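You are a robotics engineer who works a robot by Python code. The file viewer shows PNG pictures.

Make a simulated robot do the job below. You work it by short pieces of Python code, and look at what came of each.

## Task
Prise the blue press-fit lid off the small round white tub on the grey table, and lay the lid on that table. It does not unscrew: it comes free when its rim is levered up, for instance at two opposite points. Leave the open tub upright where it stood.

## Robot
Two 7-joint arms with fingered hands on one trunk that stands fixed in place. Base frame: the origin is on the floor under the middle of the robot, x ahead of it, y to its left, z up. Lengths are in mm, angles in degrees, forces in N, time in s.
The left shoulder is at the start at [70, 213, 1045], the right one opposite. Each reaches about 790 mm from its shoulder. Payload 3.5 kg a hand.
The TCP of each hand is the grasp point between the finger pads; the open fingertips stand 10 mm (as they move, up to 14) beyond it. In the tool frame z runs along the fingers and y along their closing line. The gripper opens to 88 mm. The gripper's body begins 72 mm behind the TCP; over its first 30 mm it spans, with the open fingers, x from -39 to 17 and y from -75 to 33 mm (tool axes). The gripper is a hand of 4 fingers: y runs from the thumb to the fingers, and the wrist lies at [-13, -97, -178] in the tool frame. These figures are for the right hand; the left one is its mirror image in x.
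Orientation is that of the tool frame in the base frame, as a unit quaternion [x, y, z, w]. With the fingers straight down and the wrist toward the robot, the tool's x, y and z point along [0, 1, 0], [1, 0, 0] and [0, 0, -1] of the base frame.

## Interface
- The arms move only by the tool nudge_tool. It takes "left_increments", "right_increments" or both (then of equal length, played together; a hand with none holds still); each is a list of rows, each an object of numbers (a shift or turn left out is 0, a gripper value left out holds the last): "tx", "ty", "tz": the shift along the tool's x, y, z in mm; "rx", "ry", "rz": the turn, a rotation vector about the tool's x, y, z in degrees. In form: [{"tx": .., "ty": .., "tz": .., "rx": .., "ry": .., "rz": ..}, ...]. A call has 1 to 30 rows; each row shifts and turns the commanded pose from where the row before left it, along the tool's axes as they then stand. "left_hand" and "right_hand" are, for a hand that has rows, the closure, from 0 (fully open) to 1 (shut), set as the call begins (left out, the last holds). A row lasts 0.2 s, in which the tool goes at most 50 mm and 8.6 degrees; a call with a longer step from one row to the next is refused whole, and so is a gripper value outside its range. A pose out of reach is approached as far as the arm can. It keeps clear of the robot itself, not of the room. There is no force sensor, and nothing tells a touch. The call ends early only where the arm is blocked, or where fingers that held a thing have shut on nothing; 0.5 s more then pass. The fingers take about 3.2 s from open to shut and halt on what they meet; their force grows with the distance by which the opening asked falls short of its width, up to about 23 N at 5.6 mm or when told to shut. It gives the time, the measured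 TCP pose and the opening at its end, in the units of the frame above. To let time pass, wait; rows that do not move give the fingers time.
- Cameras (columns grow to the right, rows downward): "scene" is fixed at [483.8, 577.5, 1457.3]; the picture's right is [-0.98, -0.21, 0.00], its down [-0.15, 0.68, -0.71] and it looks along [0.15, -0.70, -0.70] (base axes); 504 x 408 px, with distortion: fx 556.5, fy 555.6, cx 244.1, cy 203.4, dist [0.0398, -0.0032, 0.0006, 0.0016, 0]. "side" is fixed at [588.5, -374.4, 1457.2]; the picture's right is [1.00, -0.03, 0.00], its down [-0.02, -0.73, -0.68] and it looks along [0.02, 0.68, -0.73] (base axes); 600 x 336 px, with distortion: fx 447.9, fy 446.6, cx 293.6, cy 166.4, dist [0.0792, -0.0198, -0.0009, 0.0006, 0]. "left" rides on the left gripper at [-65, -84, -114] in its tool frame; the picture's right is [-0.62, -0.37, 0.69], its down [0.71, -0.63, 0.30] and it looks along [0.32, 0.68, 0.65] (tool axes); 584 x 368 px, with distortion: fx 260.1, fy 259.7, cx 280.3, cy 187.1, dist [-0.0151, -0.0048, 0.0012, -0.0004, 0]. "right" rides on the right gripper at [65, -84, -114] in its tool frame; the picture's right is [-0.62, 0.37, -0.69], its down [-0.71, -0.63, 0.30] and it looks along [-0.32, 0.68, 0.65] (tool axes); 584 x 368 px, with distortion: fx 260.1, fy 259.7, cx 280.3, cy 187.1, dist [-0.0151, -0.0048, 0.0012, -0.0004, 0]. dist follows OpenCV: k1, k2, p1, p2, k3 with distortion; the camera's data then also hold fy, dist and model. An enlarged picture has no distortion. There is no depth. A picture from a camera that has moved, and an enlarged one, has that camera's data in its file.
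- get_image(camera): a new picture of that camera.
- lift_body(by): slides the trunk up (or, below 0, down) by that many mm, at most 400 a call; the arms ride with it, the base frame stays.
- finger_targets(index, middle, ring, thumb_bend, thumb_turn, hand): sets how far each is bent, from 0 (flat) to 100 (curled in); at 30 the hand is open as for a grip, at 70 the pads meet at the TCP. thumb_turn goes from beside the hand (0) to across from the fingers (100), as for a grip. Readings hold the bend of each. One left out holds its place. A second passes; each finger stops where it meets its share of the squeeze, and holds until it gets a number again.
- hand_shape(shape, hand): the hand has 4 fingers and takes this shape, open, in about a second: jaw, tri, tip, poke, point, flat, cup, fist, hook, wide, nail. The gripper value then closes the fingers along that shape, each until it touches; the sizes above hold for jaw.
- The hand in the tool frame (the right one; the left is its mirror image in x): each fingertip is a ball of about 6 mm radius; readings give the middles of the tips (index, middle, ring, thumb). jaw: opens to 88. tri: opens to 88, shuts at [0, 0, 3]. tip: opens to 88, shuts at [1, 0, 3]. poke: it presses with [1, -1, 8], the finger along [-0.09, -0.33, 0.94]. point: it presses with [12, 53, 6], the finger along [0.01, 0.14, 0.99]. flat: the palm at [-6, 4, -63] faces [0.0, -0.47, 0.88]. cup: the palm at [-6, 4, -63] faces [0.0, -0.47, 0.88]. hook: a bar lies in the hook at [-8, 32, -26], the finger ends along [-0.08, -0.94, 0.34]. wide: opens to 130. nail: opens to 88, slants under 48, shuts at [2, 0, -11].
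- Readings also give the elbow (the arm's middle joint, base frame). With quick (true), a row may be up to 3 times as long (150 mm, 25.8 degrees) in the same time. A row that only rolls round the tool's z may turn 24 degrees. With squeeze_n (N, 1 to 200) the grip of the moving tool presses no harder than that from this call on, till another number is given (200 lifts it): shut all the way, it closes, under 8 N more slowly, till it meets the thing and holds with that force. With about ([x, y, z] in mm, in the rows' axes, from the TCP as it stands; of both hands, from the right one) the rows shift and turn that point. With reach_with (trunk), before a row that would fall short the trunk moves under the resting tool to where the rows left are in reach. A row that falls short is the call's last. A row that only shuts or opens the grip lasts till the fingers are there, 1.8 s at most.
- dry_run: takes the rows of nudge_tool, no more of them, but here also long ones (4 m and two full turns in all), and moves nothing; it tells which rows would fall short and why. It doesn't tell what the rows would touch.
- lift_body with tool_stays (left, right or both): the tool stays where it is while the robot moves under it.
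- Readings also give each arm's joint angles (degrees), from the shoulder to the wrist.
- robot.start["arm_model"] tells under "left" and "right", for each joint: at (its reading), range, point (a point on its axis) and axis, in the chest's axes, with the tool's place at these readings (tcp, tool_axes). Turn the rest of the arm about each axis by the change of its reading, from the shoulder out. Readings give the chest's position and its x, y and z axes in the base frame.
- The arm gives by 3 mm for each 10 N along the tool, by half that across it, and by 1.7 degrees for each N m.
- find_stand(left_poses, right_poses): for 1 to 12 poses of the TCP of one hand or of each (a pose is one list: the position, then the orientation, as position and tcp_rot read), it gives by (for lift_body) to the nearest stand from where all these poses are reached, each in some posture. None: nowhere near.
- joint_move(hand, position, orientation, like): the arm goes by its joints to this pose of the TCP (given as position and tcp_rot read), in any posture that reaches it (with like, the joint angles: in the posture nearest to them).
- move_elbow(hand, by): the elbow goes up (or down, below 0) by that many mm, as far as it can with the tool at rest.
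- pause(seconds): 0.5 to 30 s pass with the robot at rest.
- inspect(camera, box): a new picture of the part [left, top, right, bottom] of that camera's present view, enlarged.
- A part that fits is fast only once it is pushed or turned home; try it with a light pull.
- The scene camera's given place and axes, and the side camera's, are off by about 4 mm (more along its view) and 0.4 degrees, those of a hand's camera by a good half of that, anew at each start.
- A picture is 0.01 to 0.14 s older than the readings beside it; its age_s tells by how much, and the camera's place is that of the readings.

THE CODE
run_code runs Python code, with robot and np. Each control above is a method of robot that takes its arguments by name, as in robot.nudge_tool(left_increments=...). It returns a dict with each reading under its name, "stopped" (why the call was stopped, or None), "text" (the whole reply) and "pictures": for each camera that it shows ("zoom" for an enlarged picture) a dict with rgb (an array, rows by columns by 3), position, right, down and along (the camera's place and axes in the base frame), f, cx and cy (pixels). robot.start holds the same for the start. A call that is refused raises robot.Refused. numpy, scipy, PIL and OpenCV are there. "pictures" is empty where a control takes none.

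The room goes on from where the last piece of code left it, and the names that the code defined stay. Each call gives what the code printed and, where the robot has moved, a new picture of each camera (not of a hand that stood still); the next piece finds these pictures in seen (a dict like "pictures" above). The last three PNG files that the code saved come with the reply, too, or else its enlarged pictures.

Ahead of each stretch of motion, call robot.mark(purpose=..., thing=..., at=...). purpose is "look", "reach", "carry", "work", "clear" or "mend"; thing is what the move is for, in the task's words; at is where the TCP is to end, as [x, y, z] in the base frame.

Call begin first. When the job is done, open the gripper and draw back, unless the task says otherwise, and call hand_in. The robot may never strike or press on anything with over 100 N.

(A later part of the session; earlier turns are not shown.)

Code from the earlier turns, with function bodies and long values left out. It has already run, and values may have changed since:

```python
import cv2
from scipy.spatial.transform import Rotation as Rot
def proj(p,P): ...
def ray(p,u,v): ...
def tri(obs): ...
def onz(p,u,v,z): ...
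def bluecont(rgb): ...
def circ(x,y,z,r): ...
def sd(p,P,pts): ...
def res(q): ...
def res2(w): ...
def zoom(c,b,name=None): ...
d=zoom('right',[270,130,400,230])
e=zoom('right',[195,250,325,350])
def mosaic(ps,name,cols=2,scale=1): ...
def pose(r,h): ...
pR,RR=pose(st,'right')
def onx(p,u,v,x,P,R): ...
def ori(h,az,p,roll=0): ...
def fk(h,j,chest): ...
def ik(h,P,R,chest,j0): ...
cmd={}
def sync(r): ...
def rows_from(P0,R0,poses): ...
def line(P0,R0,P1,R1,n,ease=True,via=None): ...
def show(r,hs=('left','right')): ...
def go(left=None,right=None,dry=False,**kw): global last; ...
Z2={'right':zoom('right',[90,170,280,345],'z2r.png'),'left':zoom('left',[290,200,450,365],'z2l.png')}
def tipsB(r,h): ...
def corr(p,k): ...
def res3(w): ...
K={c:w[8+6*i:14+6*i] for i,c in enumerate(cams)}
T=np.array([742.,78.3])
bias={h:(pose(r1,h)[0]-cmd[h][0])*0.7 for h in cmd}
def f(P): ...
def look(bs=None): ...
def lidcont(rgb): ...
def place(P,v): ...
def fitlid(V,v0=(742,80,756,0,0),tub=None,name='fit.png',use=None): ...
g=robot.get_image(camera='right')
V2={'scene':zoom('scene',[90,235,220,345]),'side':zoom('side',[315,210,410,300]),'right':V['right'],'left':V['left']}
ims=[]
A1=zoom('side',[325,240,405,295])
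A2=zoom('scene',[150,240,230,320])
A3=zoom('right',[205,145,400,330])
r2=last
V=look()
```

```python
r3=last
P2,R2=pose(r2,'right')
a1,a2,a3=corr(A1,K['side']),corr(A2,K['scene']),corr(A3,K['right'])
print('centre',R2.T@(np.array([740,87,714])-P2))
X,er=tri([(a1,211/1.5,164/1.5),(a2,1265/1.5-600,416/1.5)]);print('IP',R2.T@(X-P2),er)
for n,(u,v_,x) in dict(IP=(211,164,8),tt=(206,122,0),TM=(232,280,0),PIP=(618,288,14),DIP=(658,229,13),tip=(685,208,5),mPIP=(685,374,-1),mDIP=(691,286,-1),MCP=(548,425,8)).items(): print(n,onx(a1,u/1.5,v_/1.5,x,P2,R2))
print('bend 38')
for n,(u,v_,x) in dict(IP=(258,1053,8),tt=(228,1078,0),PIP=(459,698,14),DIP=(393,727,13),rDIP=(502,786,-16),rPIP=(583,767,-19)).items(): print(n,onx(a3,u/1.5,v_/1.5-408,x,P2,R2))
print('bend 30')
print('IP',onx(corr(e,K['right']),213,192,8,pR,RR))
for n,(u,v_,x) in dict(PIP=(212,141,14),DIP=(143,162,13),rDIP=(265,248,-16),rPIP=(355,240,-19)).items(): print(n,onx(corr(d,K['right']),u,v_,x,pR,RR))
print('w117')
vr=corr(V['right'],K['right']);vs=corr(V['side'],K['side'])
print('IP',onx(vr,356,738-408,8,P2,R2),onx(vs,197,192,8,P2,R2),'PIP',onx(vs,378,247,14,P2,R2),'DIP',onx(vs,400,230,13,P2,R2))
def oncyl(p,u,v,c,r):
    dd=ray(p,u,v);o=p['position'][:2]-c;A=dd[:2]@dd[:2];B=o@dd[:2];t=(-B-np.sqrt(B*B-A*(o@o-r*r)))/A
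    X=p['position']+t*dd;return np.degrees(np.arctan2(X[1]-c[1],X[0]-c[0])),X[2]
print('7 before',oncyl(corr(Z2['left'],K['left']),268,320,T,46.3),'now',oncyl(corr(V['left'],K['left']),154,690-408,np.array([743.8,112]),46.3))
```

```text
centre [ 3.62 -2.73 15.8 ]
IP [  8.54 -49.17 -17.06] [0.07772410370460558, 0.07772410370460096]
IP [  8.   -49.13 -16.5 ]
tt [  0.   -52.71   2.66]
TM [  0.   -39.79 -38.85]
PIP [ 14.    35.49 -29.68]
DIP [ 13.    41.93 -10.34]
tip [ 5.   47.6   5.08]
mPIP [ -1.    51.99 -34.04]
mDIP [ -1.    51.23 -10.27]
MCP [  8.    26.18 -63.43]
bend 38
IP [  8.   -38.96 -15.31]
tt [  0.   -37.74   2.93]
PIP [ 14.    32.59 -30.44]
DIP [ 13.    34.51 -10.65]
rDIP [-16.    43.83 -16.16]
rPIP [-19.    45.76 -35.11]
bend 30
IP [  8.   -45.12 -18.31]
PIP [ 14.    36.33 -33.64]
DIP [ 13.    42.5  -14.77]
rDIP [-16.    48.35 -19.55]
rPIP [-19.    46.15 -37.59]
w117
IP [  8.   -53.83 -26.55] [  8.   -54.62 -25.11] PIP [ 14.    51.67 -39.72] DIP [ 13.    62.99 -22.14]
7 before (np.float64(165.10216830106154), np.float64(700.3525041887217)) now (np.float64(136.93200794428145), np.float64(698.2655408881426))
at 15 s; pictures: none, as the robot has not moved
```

```python
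def lerp(s,xs,ps): 
    ps=np.array(ps,float);return np.array([[np.interp(s,xs,ps[:,j,k]) for k in range(3)] for j in range(ps.shape[1])])
def hand_model(h,si,sm,sr,ty):
    # s: 0 = jaw open, 1 = wide; ty: y of the thumb tip
    M={'index':(lerp(si,[-.64,0,.75,1],[[(8,26,-64),(6,32.6,-30),(5,34.8,-10),(5,36,4.5)],[(8,26,-64),(6,36,-32),(5,43,-12.5),(5,49.3,2)],[(8,26,-64),(6,50,-40),(5,61,-21.5),(5,65.5,-8)],[(8,26,-64),(6,54,-43.7),(5,65.2,-25.6),(5,70.3,-12.5)]]),[8,7,6.5,6]),
    'middle':(lerp(sm,[0,.75,1],[[(-9,29,-64),(-9,52,-35),(-9,52.5,-12),(-9,49.7,3)],[(-9,29,-64),(-9,62,-46),(-9,68,-23),(-9,65.4,-6.3)],[(-9,29,-64),(-9,64,-50),(-9,73,-28),(-9,71,-11.3)]]),[8,7,6.5,6]),
    'ring':(lerp(sr,[0,.75,1],[[(-27,25,-66),(-26,46,-37),(-24,48.4,-17),(-23,50,0)],[(-27,25,-66),(-26,55.5,-46),(-24,63,-26),(-23,65,-8.7)],[(-27,25,-66),(-26,58,-50),(-24,68,-30),(-23,71,-14)]]),[8,7,6.5,6]),
    'thumb':(lerp(ty,[-71,-65,-50,-37.7],[[(0,-38.5,-45.6),(0,-55.2,-25),(0,-71,-12.5)],[(0,-38.5,-45),(0,-54,-24),(0,-65,-7.2)],[(0,-37,-42.4),(0,-45.8,-17.5),(0,-50,1)],[(0,-35,-41),(0,-39,-15.3),(0,-37.7,3)]]),[7.5,7,6.4]),
    'thenar':(np.array([(0,-23,-75),(0,-30,-59),(0,-37,-43.)]),[11,13.5,9.5]),
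    'palm':(np.array([(-27,6,-65),(-15,6,-67.)]),[12,12]),
    'flange':(np.array([(-13,-62,-130),(-13,-97,-178.)]),[36,37]),
    'cam':(np.array([(68,-90,-122),(20,-70,-135.)]),[20,10])}
    out={}
    for n,(J,rad) in M.items():
        t=np.linspace(0,len(J)-1,12*(len(J)-1)+1);i=np.arange(len(J))
        P=np.c_[[np.interp(t,i,J[:,k]) for k in range(3)]].T
        if h=='left':P[:,0]*=-1
        out[n]=(P,np.interp(t,i,rad))
    return out
def world(M,P,R): return {n:(p@R.T+P,r) for n,(p,r) in M.items()}
def gaps(W,c,pr=True,ztop=756.1):
    o={}
    for n,(p,r) in W.items():
        rho=np.hypot(*(p[:,:2]-c).T);az=np.degrees(np.arctan2(p[:,1]-c[1],p[:,0]-c[0]))%360
        gt=np.hypot(rho-np.interp(p[:,2],[681,747],[45.2,48.5]),np.maximum(0,p[:,2]-747))-r
        dz=np.maximum(0,ztop-9-p[:,2])-np.maximum(0,p[:,2]-ztop);gl=np.hypot(np.maximum(0,rho-51.9),dz)-r
        i,j=gt.argmin(),gl.argmin();o[n]=(gt[i],gl[j])
        if pr: print(f'{n:7s} tub {gt[i]:5.1f} az {az[i]:4.0f} z {p[i,2]:4.0f} | lid {gl[j]:5.1f} az {az[j]:4.0f} elev {np.degrees(np.arctan2(dz[j],rho[j]-51.9)):4.0f} | table {(p[:,2]-r).min()-680:5.1f}')
    return o
def between(A,B):
    return min((round(float((np.linalg.norm(p[:,None]-p2[None],axis=2)-r[:,None]-r_[None]).min()),1),n,m) for n,(p,r) in A.items() for m,(p2,r_) in B.items())
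T1=np.array([743.8,112.0])
WL=world(hand_model('left',1,1,1,-71),*pose(r3,'left'));gaps(WL,T1)
def around(h,c,az,p,roll,cy,cz,z):
    R=ori(h,az,p,roll);a_=np.radians(az);f=np.array([np.cos(a_),np.sin(a_),0]);l=np.array([-f[1],f[0],0])*(1 if h=='left' else -1)
    return np.r_[c,z]-cy*l-cz*f,R
for cy,cz in((7,-1),(8,-3),(6,-3)):
    Pg,Rg=around('right',T1,55,18,8,cy,cz,706)
    WR=world(hand_model('right',.77,.75,.75,-44),Pg,Rg);print(cy,cz,Pg);gaps(WR,T1);print(between(WL,WR),between(WL,world(hand_model('right',.77,.75,.75,-65),Pg,Rg)))
```

```text
index   tub   9.5 az   30 z  760 | lid   0.1 az   40 elev  -53 | table  72.9
middle  tub   5.7 az   87 z  751 | lid   1.7 az   87 elev    0 | table  59.0
ring    tub   9.4 az   83 z  734 | lid  10.8 az   83 elev   46 | table  45.5
thumb   tub   7.4 az  159 z  750 | lid   3.7 az  159 elev    0 | table  54.2
thenar  tub   2.7 az  160 z  750 | lid  -1.0 az  160 elev    0 | table  59.9
palm    tub   2.8 az  111 z  744 | lid  -0.2 az  111 elev   17 | table  39.5
flange  tub  60.0 az  137 z  751 | lid  56.5 az  137 elev    0 | table  35.2
cam     tub  97.2 az  141 z  784 | lid  91.0 az  142 elev  -18 | table  93.7
7 -1 [738.64 116.83 706.  ]
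index   tub  -1.8 az  275 z  732 | lid   4.6 az  252 elev   60 | table  36.4
middle  tub   6.6 az  317 z  709 | lid  21.4 az  256 elev   63 | table  22.6
ring    tub   9.8 az  312 z  696 | lid  39.1 az  259 elev   67 | table  10.0
thumb   tub  -2.5 az  150 z  702 | lid  26.6 az  186 elev   78 | table  12.9
thenar  tub   4.2 az  186 z  714 | lid  18.0 az  200 elev   60 | table  24.5
palm    tub   8.6 az  233 z  713 | lid  25.3 az  233 elev   65 | table   9.3
flange  tub  62.4 az  205 z  725 | lid  60.5 az  205 elev   13 | table   8.9
cam     tub  85.8 az  192 z  779 | lid  79.9 az  190 elev  -16 | table  66.4
(6.7, 'thumb', 'thenar') (6.7, 'thumb', 'thenar')
8 -3 [738.97 119.05 706.  ]
index   tub  -4.0 az  272 z  733 | lid   3.6 az  249 elev   63 | table  36.4
middle  tub   5.4 az  319 z  709 | lid  20.4 az  255 elev   67 | table  22.6
ring    tub   8.4 az  313 z  696 | lid  38.3 az  259 elev   70 | table  10.0
thumb   tub  -1.7 az  151 z  703 | lid  26.5 az  184 elev   79 | table  12.9
thenar  tub   3.6 az  184 z  714 | lid  17.5 az  198 elev   62 | table  24.5
palm    tub   6.6 az  232 z  713 | lid  24.5 az  232 elev   68 | table   9.3
flange  tub  61.2 az  205 z  725 | lid  59.3 az  205 elev   13 | table   8.9
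cam     tub  85.1 az  191 z  779 | lid  79.2 az  190 elev  -16 | table  66.4
(6.3, 'thumb', 'thenar') (6.3, 'thumb', 'thenar')
6 -3 [740.61 117.9  706.  ]
index   tub  -2.8 az  274 z  733 | lid   3.8 az  251 elev   61 | table  36.4
middle  tub   7.4 az  319 z  709 | lid  20.7 az  254 elev   65 | table  22.6
ring    tub  10.3 az  314 z  696 | lid  38.6 az  258 elev   68 | table  10.0
thumb   tub  -3.7 az  150 z  702 | lid  26.2 az  185 elev   82 | table  12.9
thenar  tub   2.1 az  185 z  714 | lid  16.9 az  199 elev   64 | table  24.5
palm    tub   6.6 az  234 z  713 | lid  24.5 az  234 elev   68 | table   9.3
flange  tub  60.2 az  205 z  725 | lid  58.3 az  205 elev   14 | table   8.9
cam     tub  83.8 az  191 z  779 | lid  77.8 az  190 elev  -16 | table  66.4
(7.5, 'thumb', 'thenar') (7.5, 'thumb', 'thenar')
at 15 s; pictures: none, as the robot has not moved
```

```python
Pg,Rg=around('right',T1,55,18,8,7,-1,706)
P0,R0=pose(r3,'right')
ok=True
for P,R in line(P0,R0,Pg,Rg,6):
    W=world(hand_model('right',1,1,1,-71),P,R);g_=gaps(W,T1,pr=False);print(min((round(min(v_),1),n) for n,v_ in g_.items()),between(WL,W))
bias['right']=np.array([-1.3,-0.3,-1.5])
pr=line(*cmd['right'],Pg-bias['right'],Rg,6)
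dr=go(right=pr,dry=True);print(dr['text'])
if dr['text'].startswith('every row'):
    robot.mark(purpose='mend',thing='white tub',at=Pg.tolist())
    r=go(right=pr,right_hand=0.0)
    V=look();v=fitlid(V,v0=(744,112,756,0,0),use=['side','right'],name=None)
    gaps(world(hand_model('right',1,1,1,-71),*pose(r,'right')),v[:2])
```

```text
(np.float64(23.4), 'thumb') (14.0, 'thumb', 'thumb')
(np.float64(18.2), 'thumb') (15.2, 'thumb', 'thumb')
(np.float64(12.9), 'thenar') (16.9, 'thumb', 'thumb')
(np.float64(7.7), 'thenar') (15.6, 'thumb', 'thenar')
(np.float64(5.0), 'thenar') (9.4, 'thumb', 'thenar')
(np.float64(0.9), 'index') (6.7, 'thumb', 'thenar')
every row is in reach
right fingertips at the last pose, as now bent (base frame): [[789.0, 75.0, 724.0], [788.0, 73.0, 709.0], [785.0, 66.0, 697.0], [683.0, 149.0, 701.0]]
t 16.8 stopped None
left [735.2 103.4 744. ] err [-0.42  2.81 -1.44] [ 0.19 -0.04 -0.03] w 130.0 bend [13.0, 15.0, 12.0, 0.0, 100.0] j [108.2, 12.5, 4.5, 59.0, -46.5, 18.2, 43.9]
  tips tool [[-5.5, 69.5, -11.5], [8.8, 71.0, -11.4], [23.0, 71.1, -13.1], [0.0, -70.8, -13.2]]
  tips base [[797.7, 133.1, 758.1], [799.6, 136.5, 744.3], [799.7, 141.1, 730.8], [663.8, 95.2, 739.9]]
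right [739.2 119.6 707.8] err [-0.74  2.47  0.3 ] [ 0.09  0.25 -0.02] w 129.9 bend [13.0, 15.0, 12.0, 0.0, 100.0] j [86.5, -1.5, 73.0, 53.1, 2.2, 38.4, -0.3]
  tips tool [[5.1, 70.9, -11.7], [-10.4, 70.2, -11.0], [-23.6, 70.5, -14.3], [-0.6, -70.2, -13.4]]
  tips base [[790.3, 72.1, 725.8], [789.0, 68.0, 710.8], [786.4, 61.0, 699.5], [674.4, 149.2, 701.9]]
lid [743.64 111.84 757.27  -0.16   0.32] med res 0.9518822309865261
index   tub  -2.1 az  267 z  736 | lid   1.7 az  249 elev   63 | table  39.8
middle  tub   7.5 az  256 z  723 | lid  18.5 az  253 elev   66 | table  26.4
ring    tub  14.2 az  260 z  706 | lid  36.4 az  257 elev   68 | table  14.0
thumb   tub   7.8 az  184 z  717 | lid  24.7 az  184 elev   71 | table  15.7
thenar  tub   3.1 az  184 z  716 | lid  15.4 az  197 elev   61 | table  26.5
palm    tub   5.7 az  232 z  715 | lid  22.5 az  232 elev   68 | table  11.2
flange  tub  60.4 az  204 z  727 | lid  58.1 az  204 elev   12 | table  11.2
cam     tub  85.1 az  192 z  778 | lid  79.1 az  189 elev  -17 | table  68.7
at 17 s; pictures: scene, right, side, look.png
```

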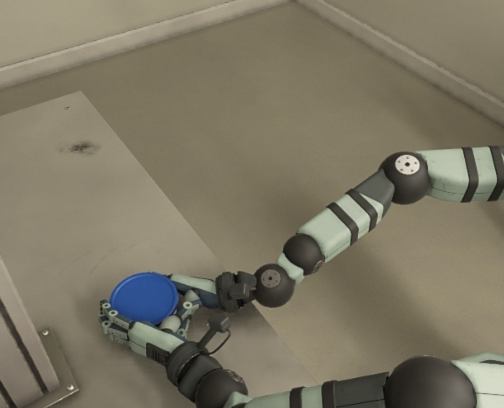

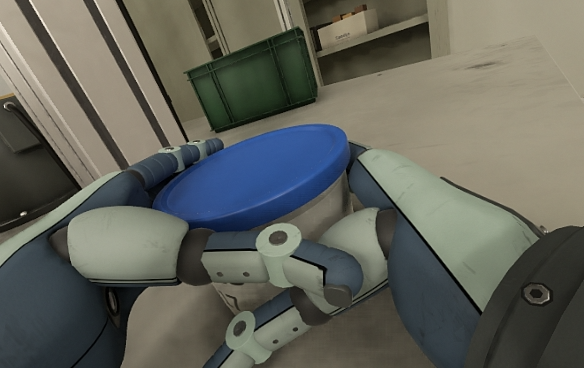

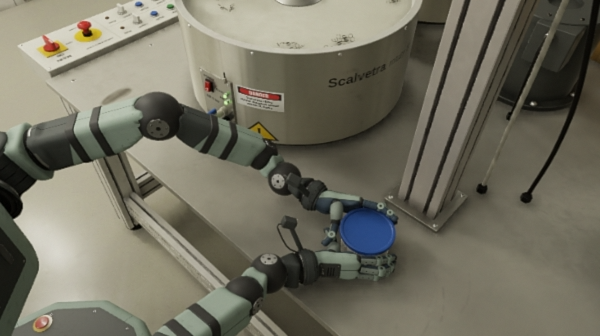

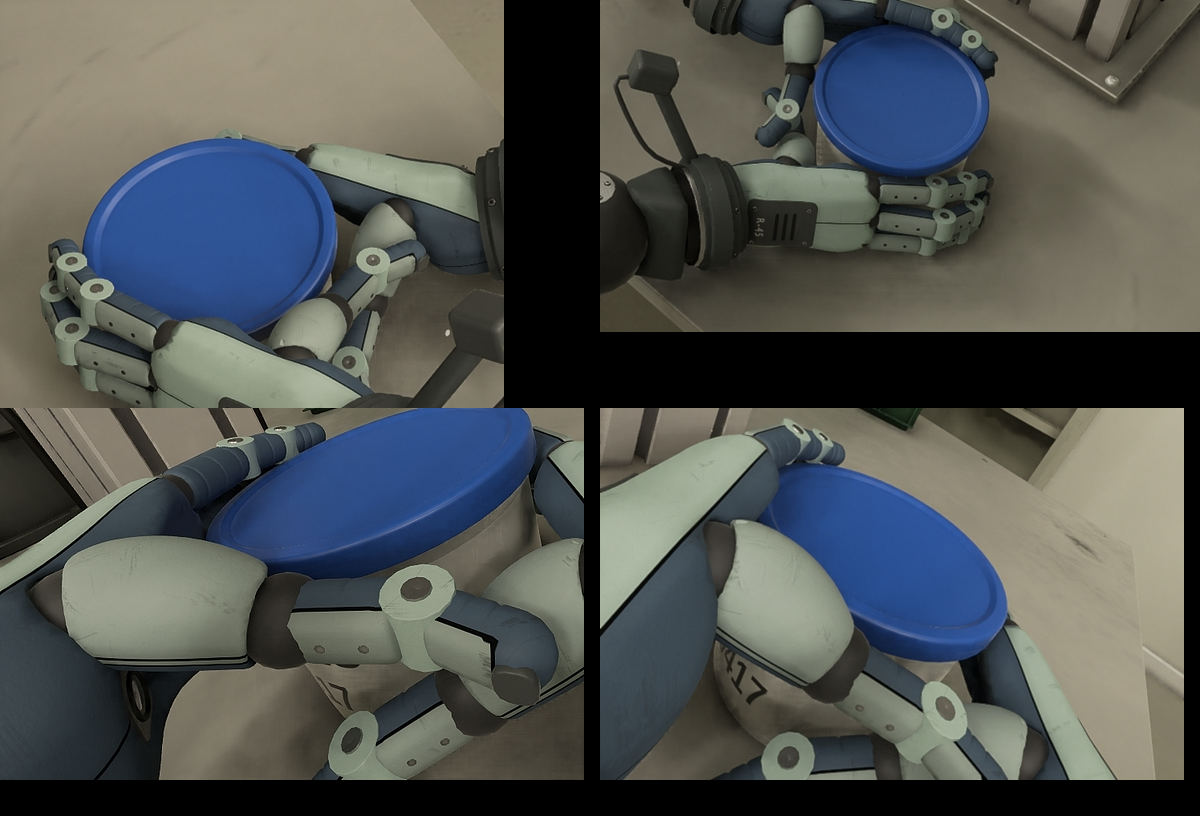

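```python
def ft(h,**kw):
    global last
    r=robot.finger_targets(hand=h,**kw);last=r;show(r);return r
r=ft('right',middle=33,ring=33,thumb_bend=48)
BS={'scene':[85,240,215,350],'side':[310,195,425,300],'right':[130,105,400,368],'left':[150,125,420,368]}
V=look(BS);v=fitlid(V,v0=(744,112,756,0,0),use=['side','right'],name=None)
for t in tipsB(r,'right'): print(np.linalg.norm(t[:2]-v[:2]),np.degrees(np.arctan2(*(t[:2]-v[:2])[::-1]))%360)
```

```text
t 18.0 stopped None
left [734.9 103.3 744.1] err [-0.72  2.71 -1.34] [ 0.11 -0.01  0.14] w 129.1 bend [12.0, 15.0, 12.0, 0.0, 100.0] j [108.3, 12.6, 4.5, 59.2, -46.5, 18.4, 43.8]
  tips tool [[-5.0, 71.1, -12.2], [8.8, 71.0, -11.4], [23.0, 71.1, -13.1], [0.0, -70.8, -13.2]]
  tips base [[798.7, 134.5, 757.9], [799.2, 136.6, 744.3], [799.2, 141.2, 730.8], [663.5, 94.9, 740.0]]
right [740.  117.  709.2] err [ 0.06 -0.13  1.7 ] [ 0.04  0.29 -0.21] w 104.1 bend [13.0, 28.0, 30.0, 10.0, 100.0] j [86.6, -1.4, 73.0, 52.9, 2.2, 38.3, -0.3]
  tips tool [[5.1, 70.9, -11.7], [-9.4, 53.2, 2.2], [-22.6, 50.2, -0.7], [-11.5, -47.0, -0.7]]
  tips base [[791.0, 69.4, 727.2], [783.7, 85.2, 706.8], [778.6, 80.4, 694.9], [700.7, 139.5, 692.3]]
lid [742.44 111.94 756.07  -0.11   0.67] med res 1.0894014163360257
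64.55835705023792 318.76269358163415
49.135278154792 327.02268351941734
47.95131194097177 318.8649860656037
50.06441572947047 146.5371308322643
at 18 s; pictures: scene, right, side, look.png
```

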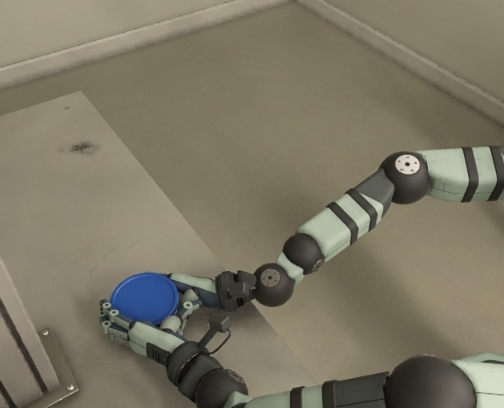

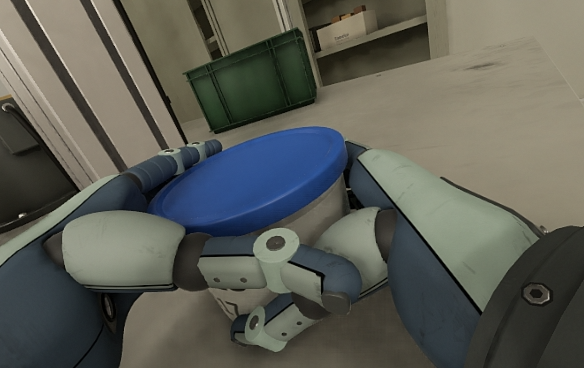

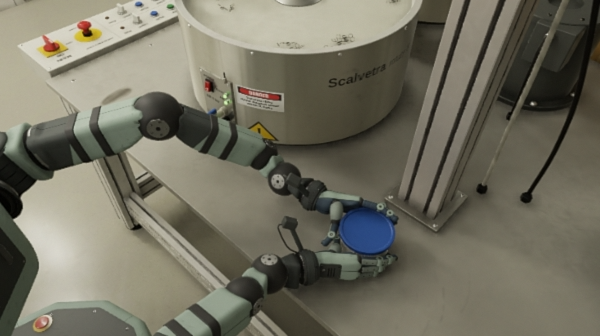

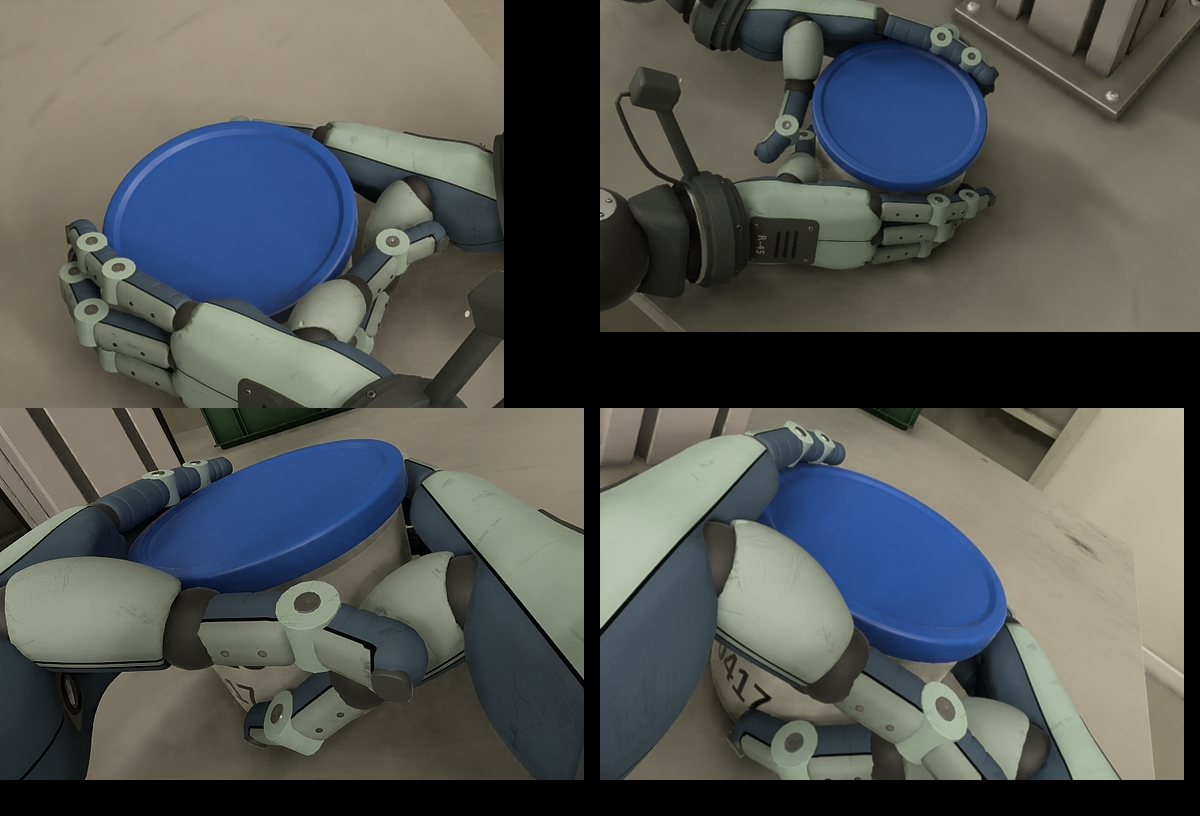

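```python
r4=last;T2=v[:2].copy()
print('7 now',oncyl(corr(V['left'],K['left']),160,692-408,T2,46.3))
for (p_,roll,cy,cz,ty,sm) in[(11,5.3,0,22,-50,0),(4,5.3,0,22,-50,0),(4,5.3,6,15,-46.8,.42),(4,5.3,10,12,-43.5,.55),(4,5.3,14,9,-40.2,.75),(0,5.3,10,12,-43.5,.55)]:
    P,R=around('left',T,-77,p_,roll,cy,cz,742);M=hand_model('left',1,sm,1,ty)
    for dz in np.arange(-4,10,.1):
        if gaps(world(M,P+[0,0,dz],R),T,pr=False)['thumb'][1]<0:break
    print((p_,roll,cy,cz,ty,sm),'contact at dz',round(dz,1));gaps(world(M,P+[0,0,dz],R),T)
```

```text
7 now (np.float64(140.27550300707927), np.float64(701.2406098495203))
(11, 5.3, 0, 22, -50, 0) contact at dz 3.1
index   tub  24.8 az   39 z  759 | lid  19.2 az   39 elev   -6 | table  72.9
middle  tub   0.3 az   35 z  740 | lid   1.2 az   37 elev   64 | table  54.3
ring    tub  29.2 az   42 z  732 | lid  28.6 az   42 elev   26 | table  45.6
thumb   tub  -0.5 az  170 z  740 | lid  -0.0 az  162 elev   52 | table  53.9
thenar  tub  16.6 az  133 z  750 | lid  13.0 az  133 elev    0 | table  60.0
palm    tub  30.5 az   99 z  744 | lid  27.1 az   99 elev    5 | table  39.6
flange  tub  80.1 az  125 z  751 | lid  76.7 az  125 elev    0 | table  35.4
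cam     tub 114.0 az  133 z  798 | lid 107.3 az  134 elev  -22 | table  93.8
(4, 5.3, 0, 22, -50, 0) contact at dz 3.7
index   tub  24.9 az   39 z  758 | lid  19.6 az   39 elev   -4 | table  72.0
middle  tub  -0.2 az   34 z  741 | lid   0.3 az   34 elev   70 | table  55.1
ring    tub  28.2 az   40 z  730 | lid  28.3 az   40 elev   29 | table  37.8
thumb   tub  -0.6 az  170 z  741 | lid  -0.1 az  167 elev   64 | table  54.6
thenar  tub  16.8 az  133 z  745 | lid  13.4 az  133 elev    5 | table  53.5
palm    tub  29.7 az   98 z  724 | lid  27.8 az   99 elev   16 | table  31.9
flange  tub  80.5 az  125 z  736 | lid  77.1 az  125 elev    6 | table  19.2
cam     tub 113.6 az  131 z  783 | lid 107.8 az  133 elev  -16 | table  78.5
(4, 5.3, 6, 15, -46.8, 0.42) contact at dz 3.4
index   tub  17.1 az   36 z  758 | lid  11.2 az   36 elev   -5 | table  71.7
middle  tub   1.7 az   32 z  742 | lid   0.5 az   32 elev   51 | table  55.6
ring    tub  19.7 az   38 z  730 | lid  21.4 az   38 elev   38 | table  37.5
thumb   tub  -0.3 az  179 z  741 | lid  -0.0 az  172 elev   59 | table  54.6
thenar  tub  14.3 az  140 z  745 | lid  10.9 az  140 elev    6 | table  53.2
palm    tub  22.4 az  102 z  724 | lid  21.0 az  102 elev   20 | table  31.6
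flange  tub  76.5 az  128 z  736 | lid  73.1 az  128 elev    6 | table  18.9
cam     tub 110.5 az  133 z  779 | lid 104.9 az  135 elev  -15 | table  78.2
(4, 5.3, 10, 12, -43.5, 0.55) contact at dz 3.2
index   tub  12.9 az   36 z  758 | lid   6.3 az   36 elev   -7 | table  71.5
middle  tub   0.0 az   31 z  742 | lid  -0.5 az   31 elev   64 | table  55.4
ring    tub  14.9 az   37 z  730 | lid  17.9 az   37 elev   46 | table  37.3
thumb   tub  -0.4 az  182 z  741 | lid  -0.1 az  178 elev   62 | table  54.6
thenar  tub  14.5 az  144 z  745 | lid  11.1 az  144 elev    7 | table  53.0
palm    tub  19.4 az  104 z  723 | lid  18.3 az  105 elev   22 | table  31.4
flange  tub  75.5 az  130 z  736 | lid  72.2 az  130 elev    6 | table  18.7
cam     tub 109.9 az  134 z  775 | lid 104.4 az  136 elev  -13 | table  78.0
(4, 5.3, 14, 9, -40.2, 0.75) contact at dz 3.1
index   tub   9.0 az   36 z  758 | lid   1.5 az   36 elev  -11 | table  71.4
middle  tub   0.0 az   30 z  743 | lid  -0.9 az   30 elev   62 | table  55.3
ring    tub  10.0 az   36 z  730 | lid  14.9 az   36 elev   56 | table  37.2
thumb   tub  -0.2 az  186 z  741 | lid  -0.1 az  183 elev   62 | table  54.8
thenar  tub  15.0 az  148 z  745 | lid  11.6 az  148 elev    7 | table  52.9
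palm    tub  16.6 az  107 z  723 | lid  15.9 az  108 elev   25 | table  31.3
flange  tub  74.7 az  131 z  735 | lid  71.4 az  131 elev    6 | table  18.6
cam     tub 109.5 az  136 z  775 | lid 104.1 az  138 elev  -13 | table  77.9
(0, 5.3, 10, 12, -43.5, 0.55) contact at dz 3.2
index   tub  12.5 az   37 z  757 | lid   6.5 az   36 elev   -2 | table  67.6
middle  tub  -0.1 az   30 z  742 | lid  -0.3 az   30 elev   67 | table  50.9
ring    tub  14.4 az   35 z  729 | lid  18.3 az   35 elev   49 | table  32.6
thumb   tub  -0.4 az  182 z  741 | lid  -0.0 az  182 elev   68 | table  54.3
thenar  tub  14.5 az  143 z  742 | lid  11.5 az  143 elev   15 | table  48.9
palm    tub  17.9 az  104 z  719 | lid  19.7 az  105 elev   31 | table  26.9
flange  tub  75.1 az  129 z  727 | lid  72.6 az  129 elev   11 | table   6.3
cam     tub 109.6 az  134 z  770 | lid 104.6 az  136 elev  -11 | table  68.6
at 18 s; pictures: none, as the robot has not moved
```

```python
def about_path(h,c0,c1,rv,n):
    P0,R0=cmd[h];out=[]
    for i in range(1,n+1):
        s=i/n;s=0.5*s+0.5*(3*s*s-2*s**3);Q=Rot.from_rotvec(np.radians(rv)*s).as_matrix()
        out.append((c0+(c1-c0)*s+Q@(P0-c0),Q@R0))
    return out
pr=about_path('right',np.r_[T2,700],np.r_[T,700],np.array([0,0,21.]),7)
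PL,RL=around('left',T,-80,4.5,5.3,0,22,742.8)
bias['left']=np.array([-0.5,2.0,-1.0])
pl=line(*cmd['left'],PL-bias['left'],RL,7)
for i in range(7):
    s=(i+1)/7;s=0.5*s+0.5*(3*s*s-2*s**3)
    A=world(hand_model('left',1,1,1,-71),pl[i][0]+bias['left'],pl[i][1]);B=world(hand_model('right',1,.2,0,-47),*pr[i])
    print(between(A,B),min((round(min(v_),1),n) for n,v_ in gaps(A,T2+(T-T2)*s,pr=False).items()))
dr=go(pl,pr,dry=True);print(dr['text'])
if dr['text'].startswith('every row'):
    robot.mark(purpose='mend',thing='white tub',at=pr[-1][0].tolist())
    r=go(pl,pr)
    BS={'scene':[90,235,220,345],'side':[310,205,425,310],'right':[130,105,400,368],'left':[190,130,440,368]}
    V=look(BS);v=fitlid(V,v0=(742,78,756,0,0),use=['scene','side','right'],name=None)
    for h in('right','left'):
        for t in tipsB(r,h): print(h,np.linalg.norm(t[:2]-v[:2]).round(1),(np.degrees(np.arctan2(*(t[:2]-v[:2])[::-1]))%360).round())
```

```text
(8.0, 'thumb', 'thenar') (np.float64(-1.6), 'thenar')
(12.6, 'thumb', 'thenar') (np.float64(-0.2), 'thenar')
(18.3, 'thumb', 'thenar') (np.float64(2.0), 'thenar')
(23.9, 'thumb', 'thenar') (np.float64(5.0), 'thenar')
(27.4, 'thumb', 'thumb') (np.float64(8.3), 'thenar')
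(29.7, 'thumb', 'thumb') (np.float64(11.5), 'thenar')
(31.3, 'thumb', 'thumb') (np.float64(13.8), 'thenar')
every row is in reach
left fingertips at the last pose, as now bent (base frame): [[805.0, 122.0, 755.0], [806.0, 123.0, 741.0], [807.0, 127.0, 728.0], [666.0, 99.0, 737.0]]
right fingertips at the last pose, as now bent (base frame): [[802.0, 56.0, 725.0], [789.0, 69.0, 705.0], [786.0, 62.0, 693.0], [693.0, 89.0, 691.0]]
t 20.4 stopped None
left [738.2  96.4 742.9] err [-0.48 -1.57 -0.9 ] [-0.13  0.06 -0.09] w 130.3 bend [13.0, 15.0, 12.0, 0.0, 100.0] j [94.4, 13.9, 9.4, 36.0, -55.5, 9.4, 51.1]
  tips tool [[-5.0, 68.9, -12.3], [8.8, 71.0, -11.4], [23.0, 71.1, -13.1], [0.0, -70.8, -13.2]]
  tips base [[803.2, 119.8, 755.1], [806.5, 120.6, 741.5], [807.4, 123.5, 727.5], [666.4, 97.2, 737.5]]
right [735.7  81.9 707.7] err [-2.1  -0.36  0.2 ] [ 0.03  0.01 -0.14] w 105.2 bend [13.0, 29.0, 31.0, 16.0, 100.0] j [87.8, 8.3, 66.5, 51.8, -9.3, 7.7, -3.2]
  tips tool [[5.1, 70.9, -11.7], [-8.1, 51.8, 1.9], [-21.8, 49.0, -0.1], [-10.0, -47.3, 0.1]]
  tips base [[800.3, 55.8, 725.9], [786.4, 68.4, 706.7], [783.9, 62.7, 694.0], [690.8, 90.1, 691.7]]
lid [739.17  81.88 756.75   0.03   0.76] med res 0.6738047594463598
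right 66.5 337.0
right 49.1 344.0
right 48.6 337.0
right 49.0 170.0
left 74.4 31.0
left 77.6 30.0
left 79.9 31.0
left 74.4 168.0
at 20 s; pictures: scene, right, left, side, look.png
```

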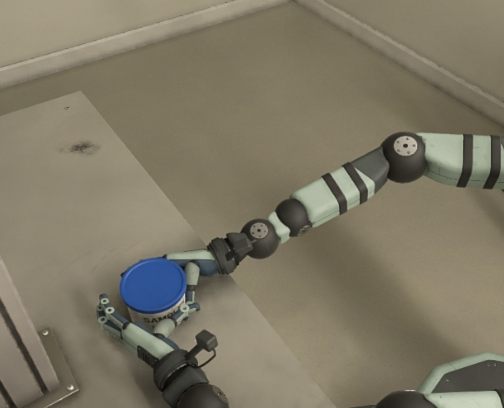

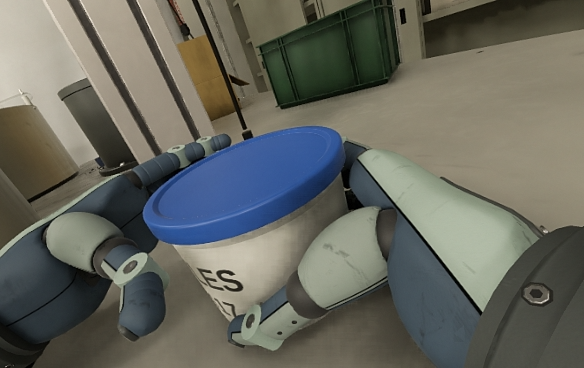

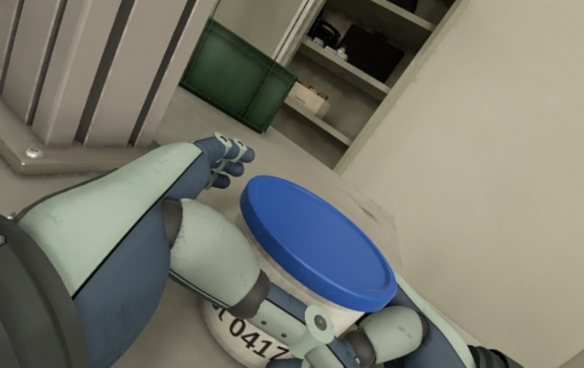

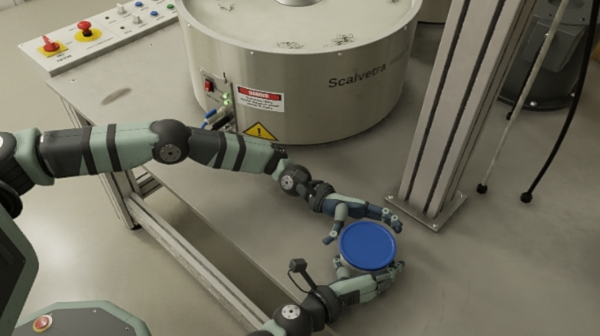

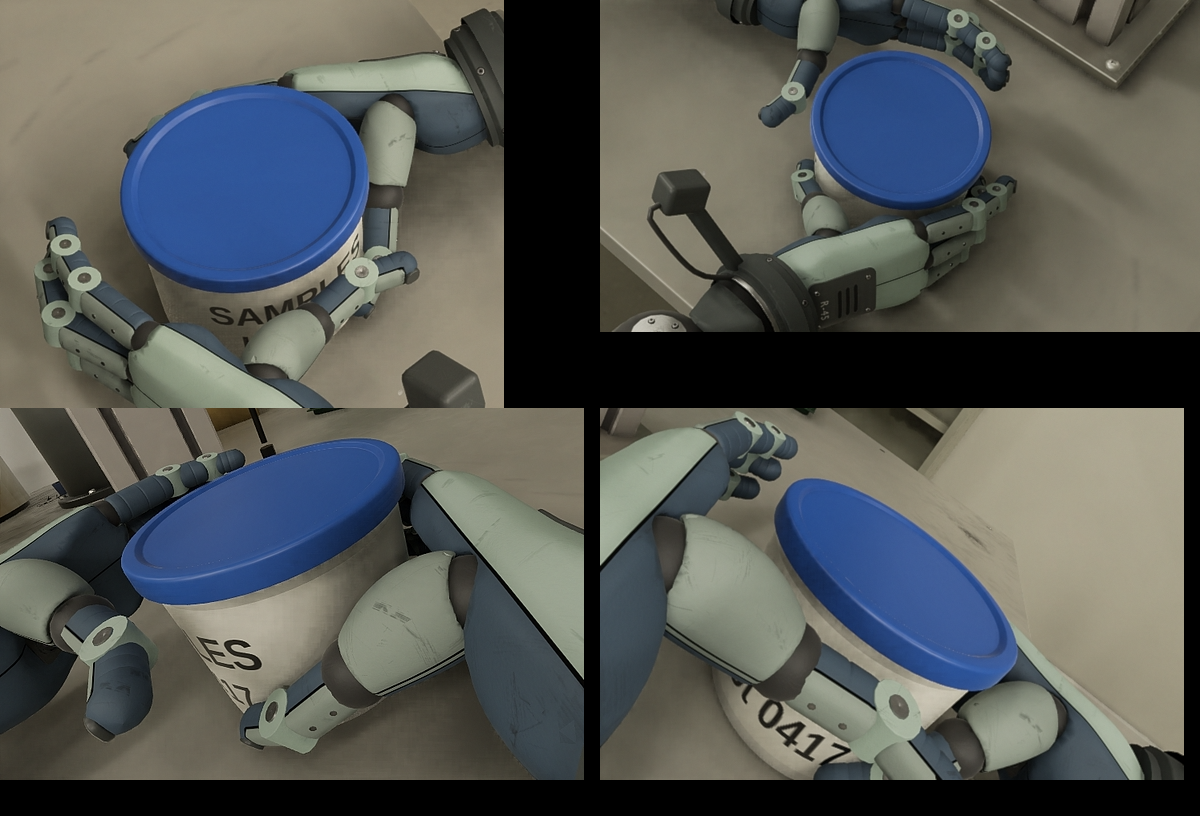

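```python
T3=v[:2].copy()
def rep(r,v):
    for h in('right','left'):
        print(h,[(float(np.linalg.norm(t[:2]-v[:2]).round(1)),float((np.degrees(np.arctan2(*(t[:2]-v[:2])[::-1]))%360).round()),float(t[2].round(1))) for t in tipsB(r,h)])
PL,RL=around('left',T3,-80,4.5,5.3,3,19,743)
robot.mark(purpose='reach',thing='rim of the blue lid',at=PL.tolist())
r=go(left=line(*cmd['left'],PL+[0,0.5,0.8],RL,2))
r=ft('left',middle=27,thumb_bend=34,thumb_turn=97)
V=look(BS);v=fitlid(V,v0=(742,78,756,0,0),use=['scene','side','right'],name=None);rep(r,v)
```

```text
t 21.1 stopped None
left [732.9 101.7 744. ] err [-0.01  1.13  0.2 ] [-0.02  0.07  0.03] w 130.3 bend [13.0, 15.0, 12.0, 0.0, 100.0] j [96.5, 14.6, 8.4, 40.5, -56.4, 10.9, 49.3]
  tips tool [[-5.0, 68.9, -12.3], [8.8, 71.0, -11.4], [23.0, 71.1, -13.1], [0.0, -70.8, -13.2]]
  tips base [[797.9, 125.2, 756.2], [801.1, 126.0, 742.6], [802.0, 129.0, 728.7], [661.1, 102.4, 738.6]]
right [735.7  82.  707.6] err [-2.1  -0.26  0.1 ] [ 0.03  0.01 -0.14] w 105.2 bend [13.0, 29.0, 31.0, 16.0, 100.0] j [87.8, 8.2, 66.5, 51.7, -9.3, 7.6, -3.2]
  tips tool [[5.1, 70.9, -11.7], [-8.1, 51.8, 1.9], [-21.8, 49.0, -0.1], [-10.0, -47.3, 0.1]]
  tips base [[800.3, 55.9, 725.8], [786.4, 68.5, 706.6], [783.9, 62.8, 693.9], [690.8, 90.2, 691.6]]
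t 22.4 stopped None
left [732.7 101.2 743.9] err [-0.21  0.63  0.1 ] [-0.   -0.04 -0.09] w 101.7 bend [13.0, 27.0, 12.0, 33.0, 100.0] j [96.5, 14.5, 8.4, 40.4, -56.5, 10.9, 49.2]
  tips tool [[-5.0, 68.9, -12.3], [8.7, 54.5, 2.7], [23.0, 71.1, -13.1], [-2.9, -46.0, 2.5]]
  tips base [[797.7, 124.6, 756.2], [787.3, 108.7, 740.1], [801.9, 128.4, 728.7], [687.8, 90.6, 742.3]]
right [736.2  81.7 707.7] err [-1.6  -0.56  0.2 ] [ 0.05  0.11 -0.27] w 105.1 bend [13.0, 28.0, 31.0, 16.0, 100.0] j [87.8, 8.2, 66.5, 51.7, -9.2, 7.6, -3.2]
  tips tool [[5.1, 70.9, -11.7], [-8.1, 51.8, 1.9], [-21.8, 49.0, -0.1], [-10.0, -47.3, 0.1]]
  tips base [[800.8, 55.4, 725.8], [786.9, 68.1, 706.6], [784.3, 62.4, 693.9], [691.3, 90.0, 691.8]]
lid [740.24  81.5  756.96   0.05   1.13] med res 0.6748541828235717
right [(65.9, 337.0, 725.8), (48.5, 344.0, 706.6), (48.0, 337.0, 693.9), (49.7, 170.0, 691.8)]
left [(71.8, 37.0, 756.2), (54.4, 30.0, 740.1), (77.4, 37.0, 728.7), (53.2, 170.0, 742.3)]
at 22 s; pictures: scene, left, side, look.png
```

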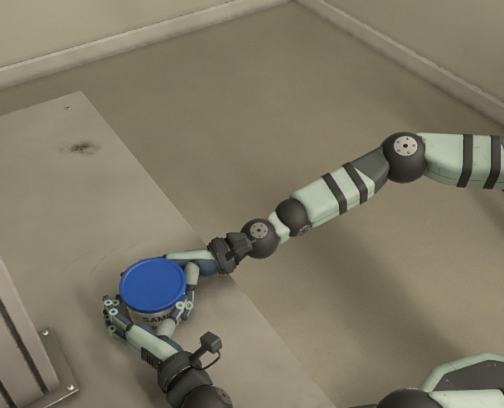

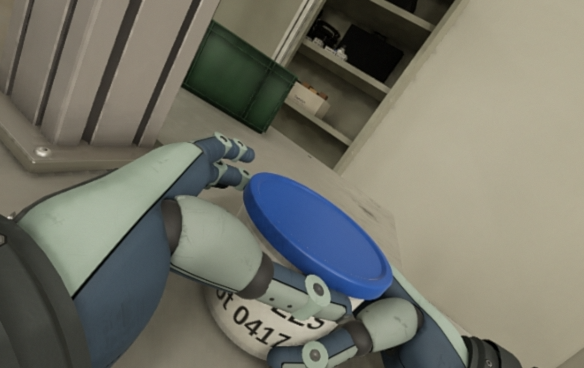

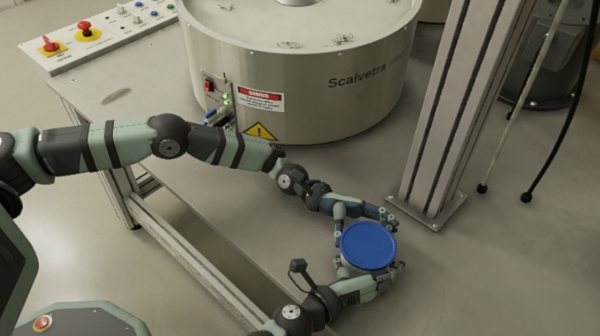

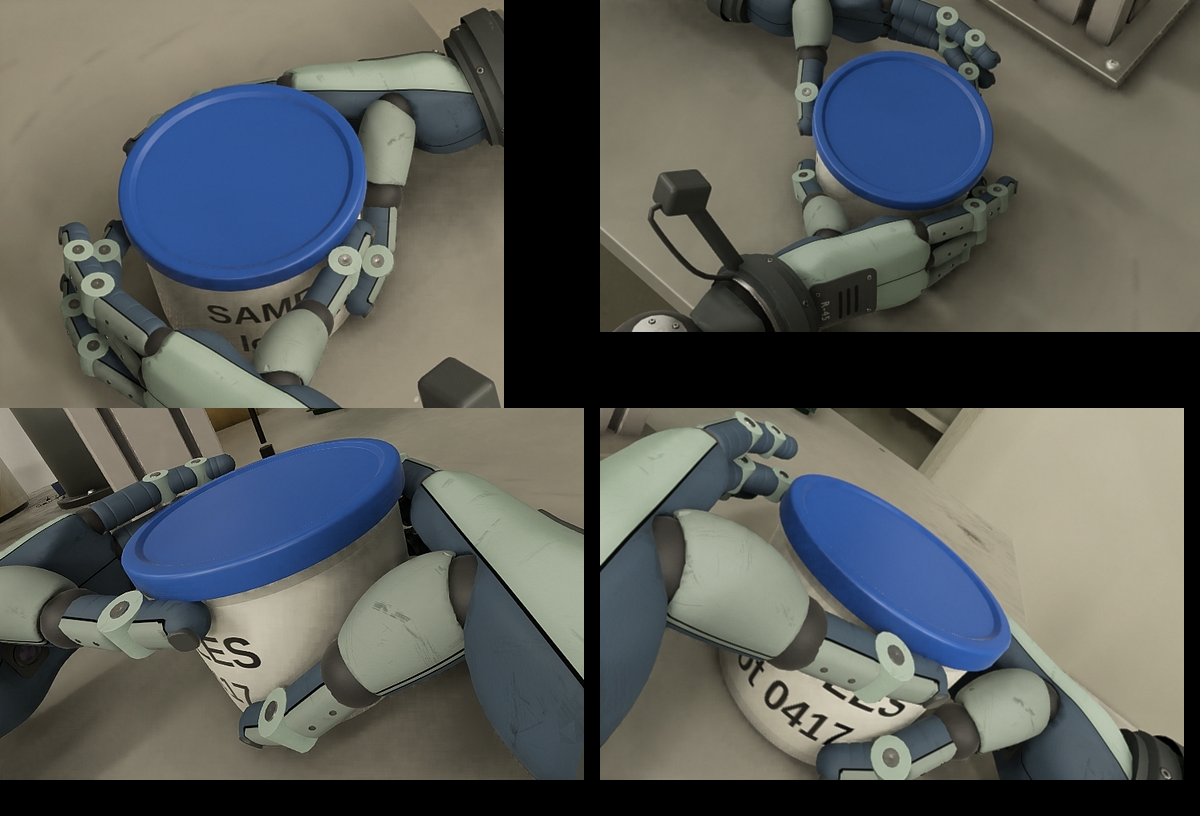

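```python
V0=V
tl=tipsB(last,'left');ch=tl[1]-tl[3];ch[2]=0;Lc=np.linalg.norm(ch);ch/=Lc;axl=np.array([-ch[1],ch[0],0])
pl=about_path('left',tl[1],tl[1]+ch*1.0,axl*np.degrees(8/Lc),5)
robot.mark(purpose='work',thing='rim of the blue lid',at=pl[-1][0].tolist())
r=go(left=pl)
V=look(BS);v=fitlid(V,v0=(742,80,758,0,2),use=['scene','side','right'],name='fit.png');rep(r,v)
```

```text
t 23.9 stopped None
left [734.9 102.2 747. ] err [ 0.55  1.37 -1.13] [ 0.15 -0.35 -0.11] w 108.7 bend [13.0, 27.0, 12.0, 35.0, 98.0] j [98.0, 14.7, 8.7, 41.0, -54.7, 7.7, 53.2]
  tips tool [[-5.0, 68.9, -12.3], [9.3, 54.0, 3.1], [23.0, 71.1, -13.1], [-4.8, -52.9, -0.1]]
  tips base [[800.6, 125.7, 754.3], [788.7, 109.2, 738.6], [802.8, 129.1, 726.5], [682.8, 92.8, 750.7]]
right [736.   81.7 707.3] err [-1.8  -0.56 -0.2 ] [-0.    0.07 -0.2 ] w 104.1 bend [13.0, 28.0, 30.0, 16.0, 100.0] j [87.8, 8.2, 66.5, 51.7, -9.3, 7.7, -3.2]
  tips tool [[5.1, 70.9, -11.7], [-9.0, 53.8, 1.9], [-22.6, 49.6, 0.0], [-9.8, -46.4, 0.6]]
  tips base [[800.6, 55.5, 725.5], [788.6, 67.4, 705.7], [784.8, 62.1, 692.9], [692.1, 90.3, 691.5]]
lid [740.75  81.28 756.66   0.14   0.78] med res 0.6224151440478989
right [(65.2, 337.0, 725.5), (49.9, 344.0, 705.7), (48.0, 337.0, 692.9), (49.5, 170.0, 691.5)]
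left [(74.5, 37.0, 754.3), (55.5, 30.0, 738.6), (78.4, 38.0, 726.5), (59.1, 169.0, 750.7)]
at 24 s; pictures: scene, left, side, look.png, fit.png
```

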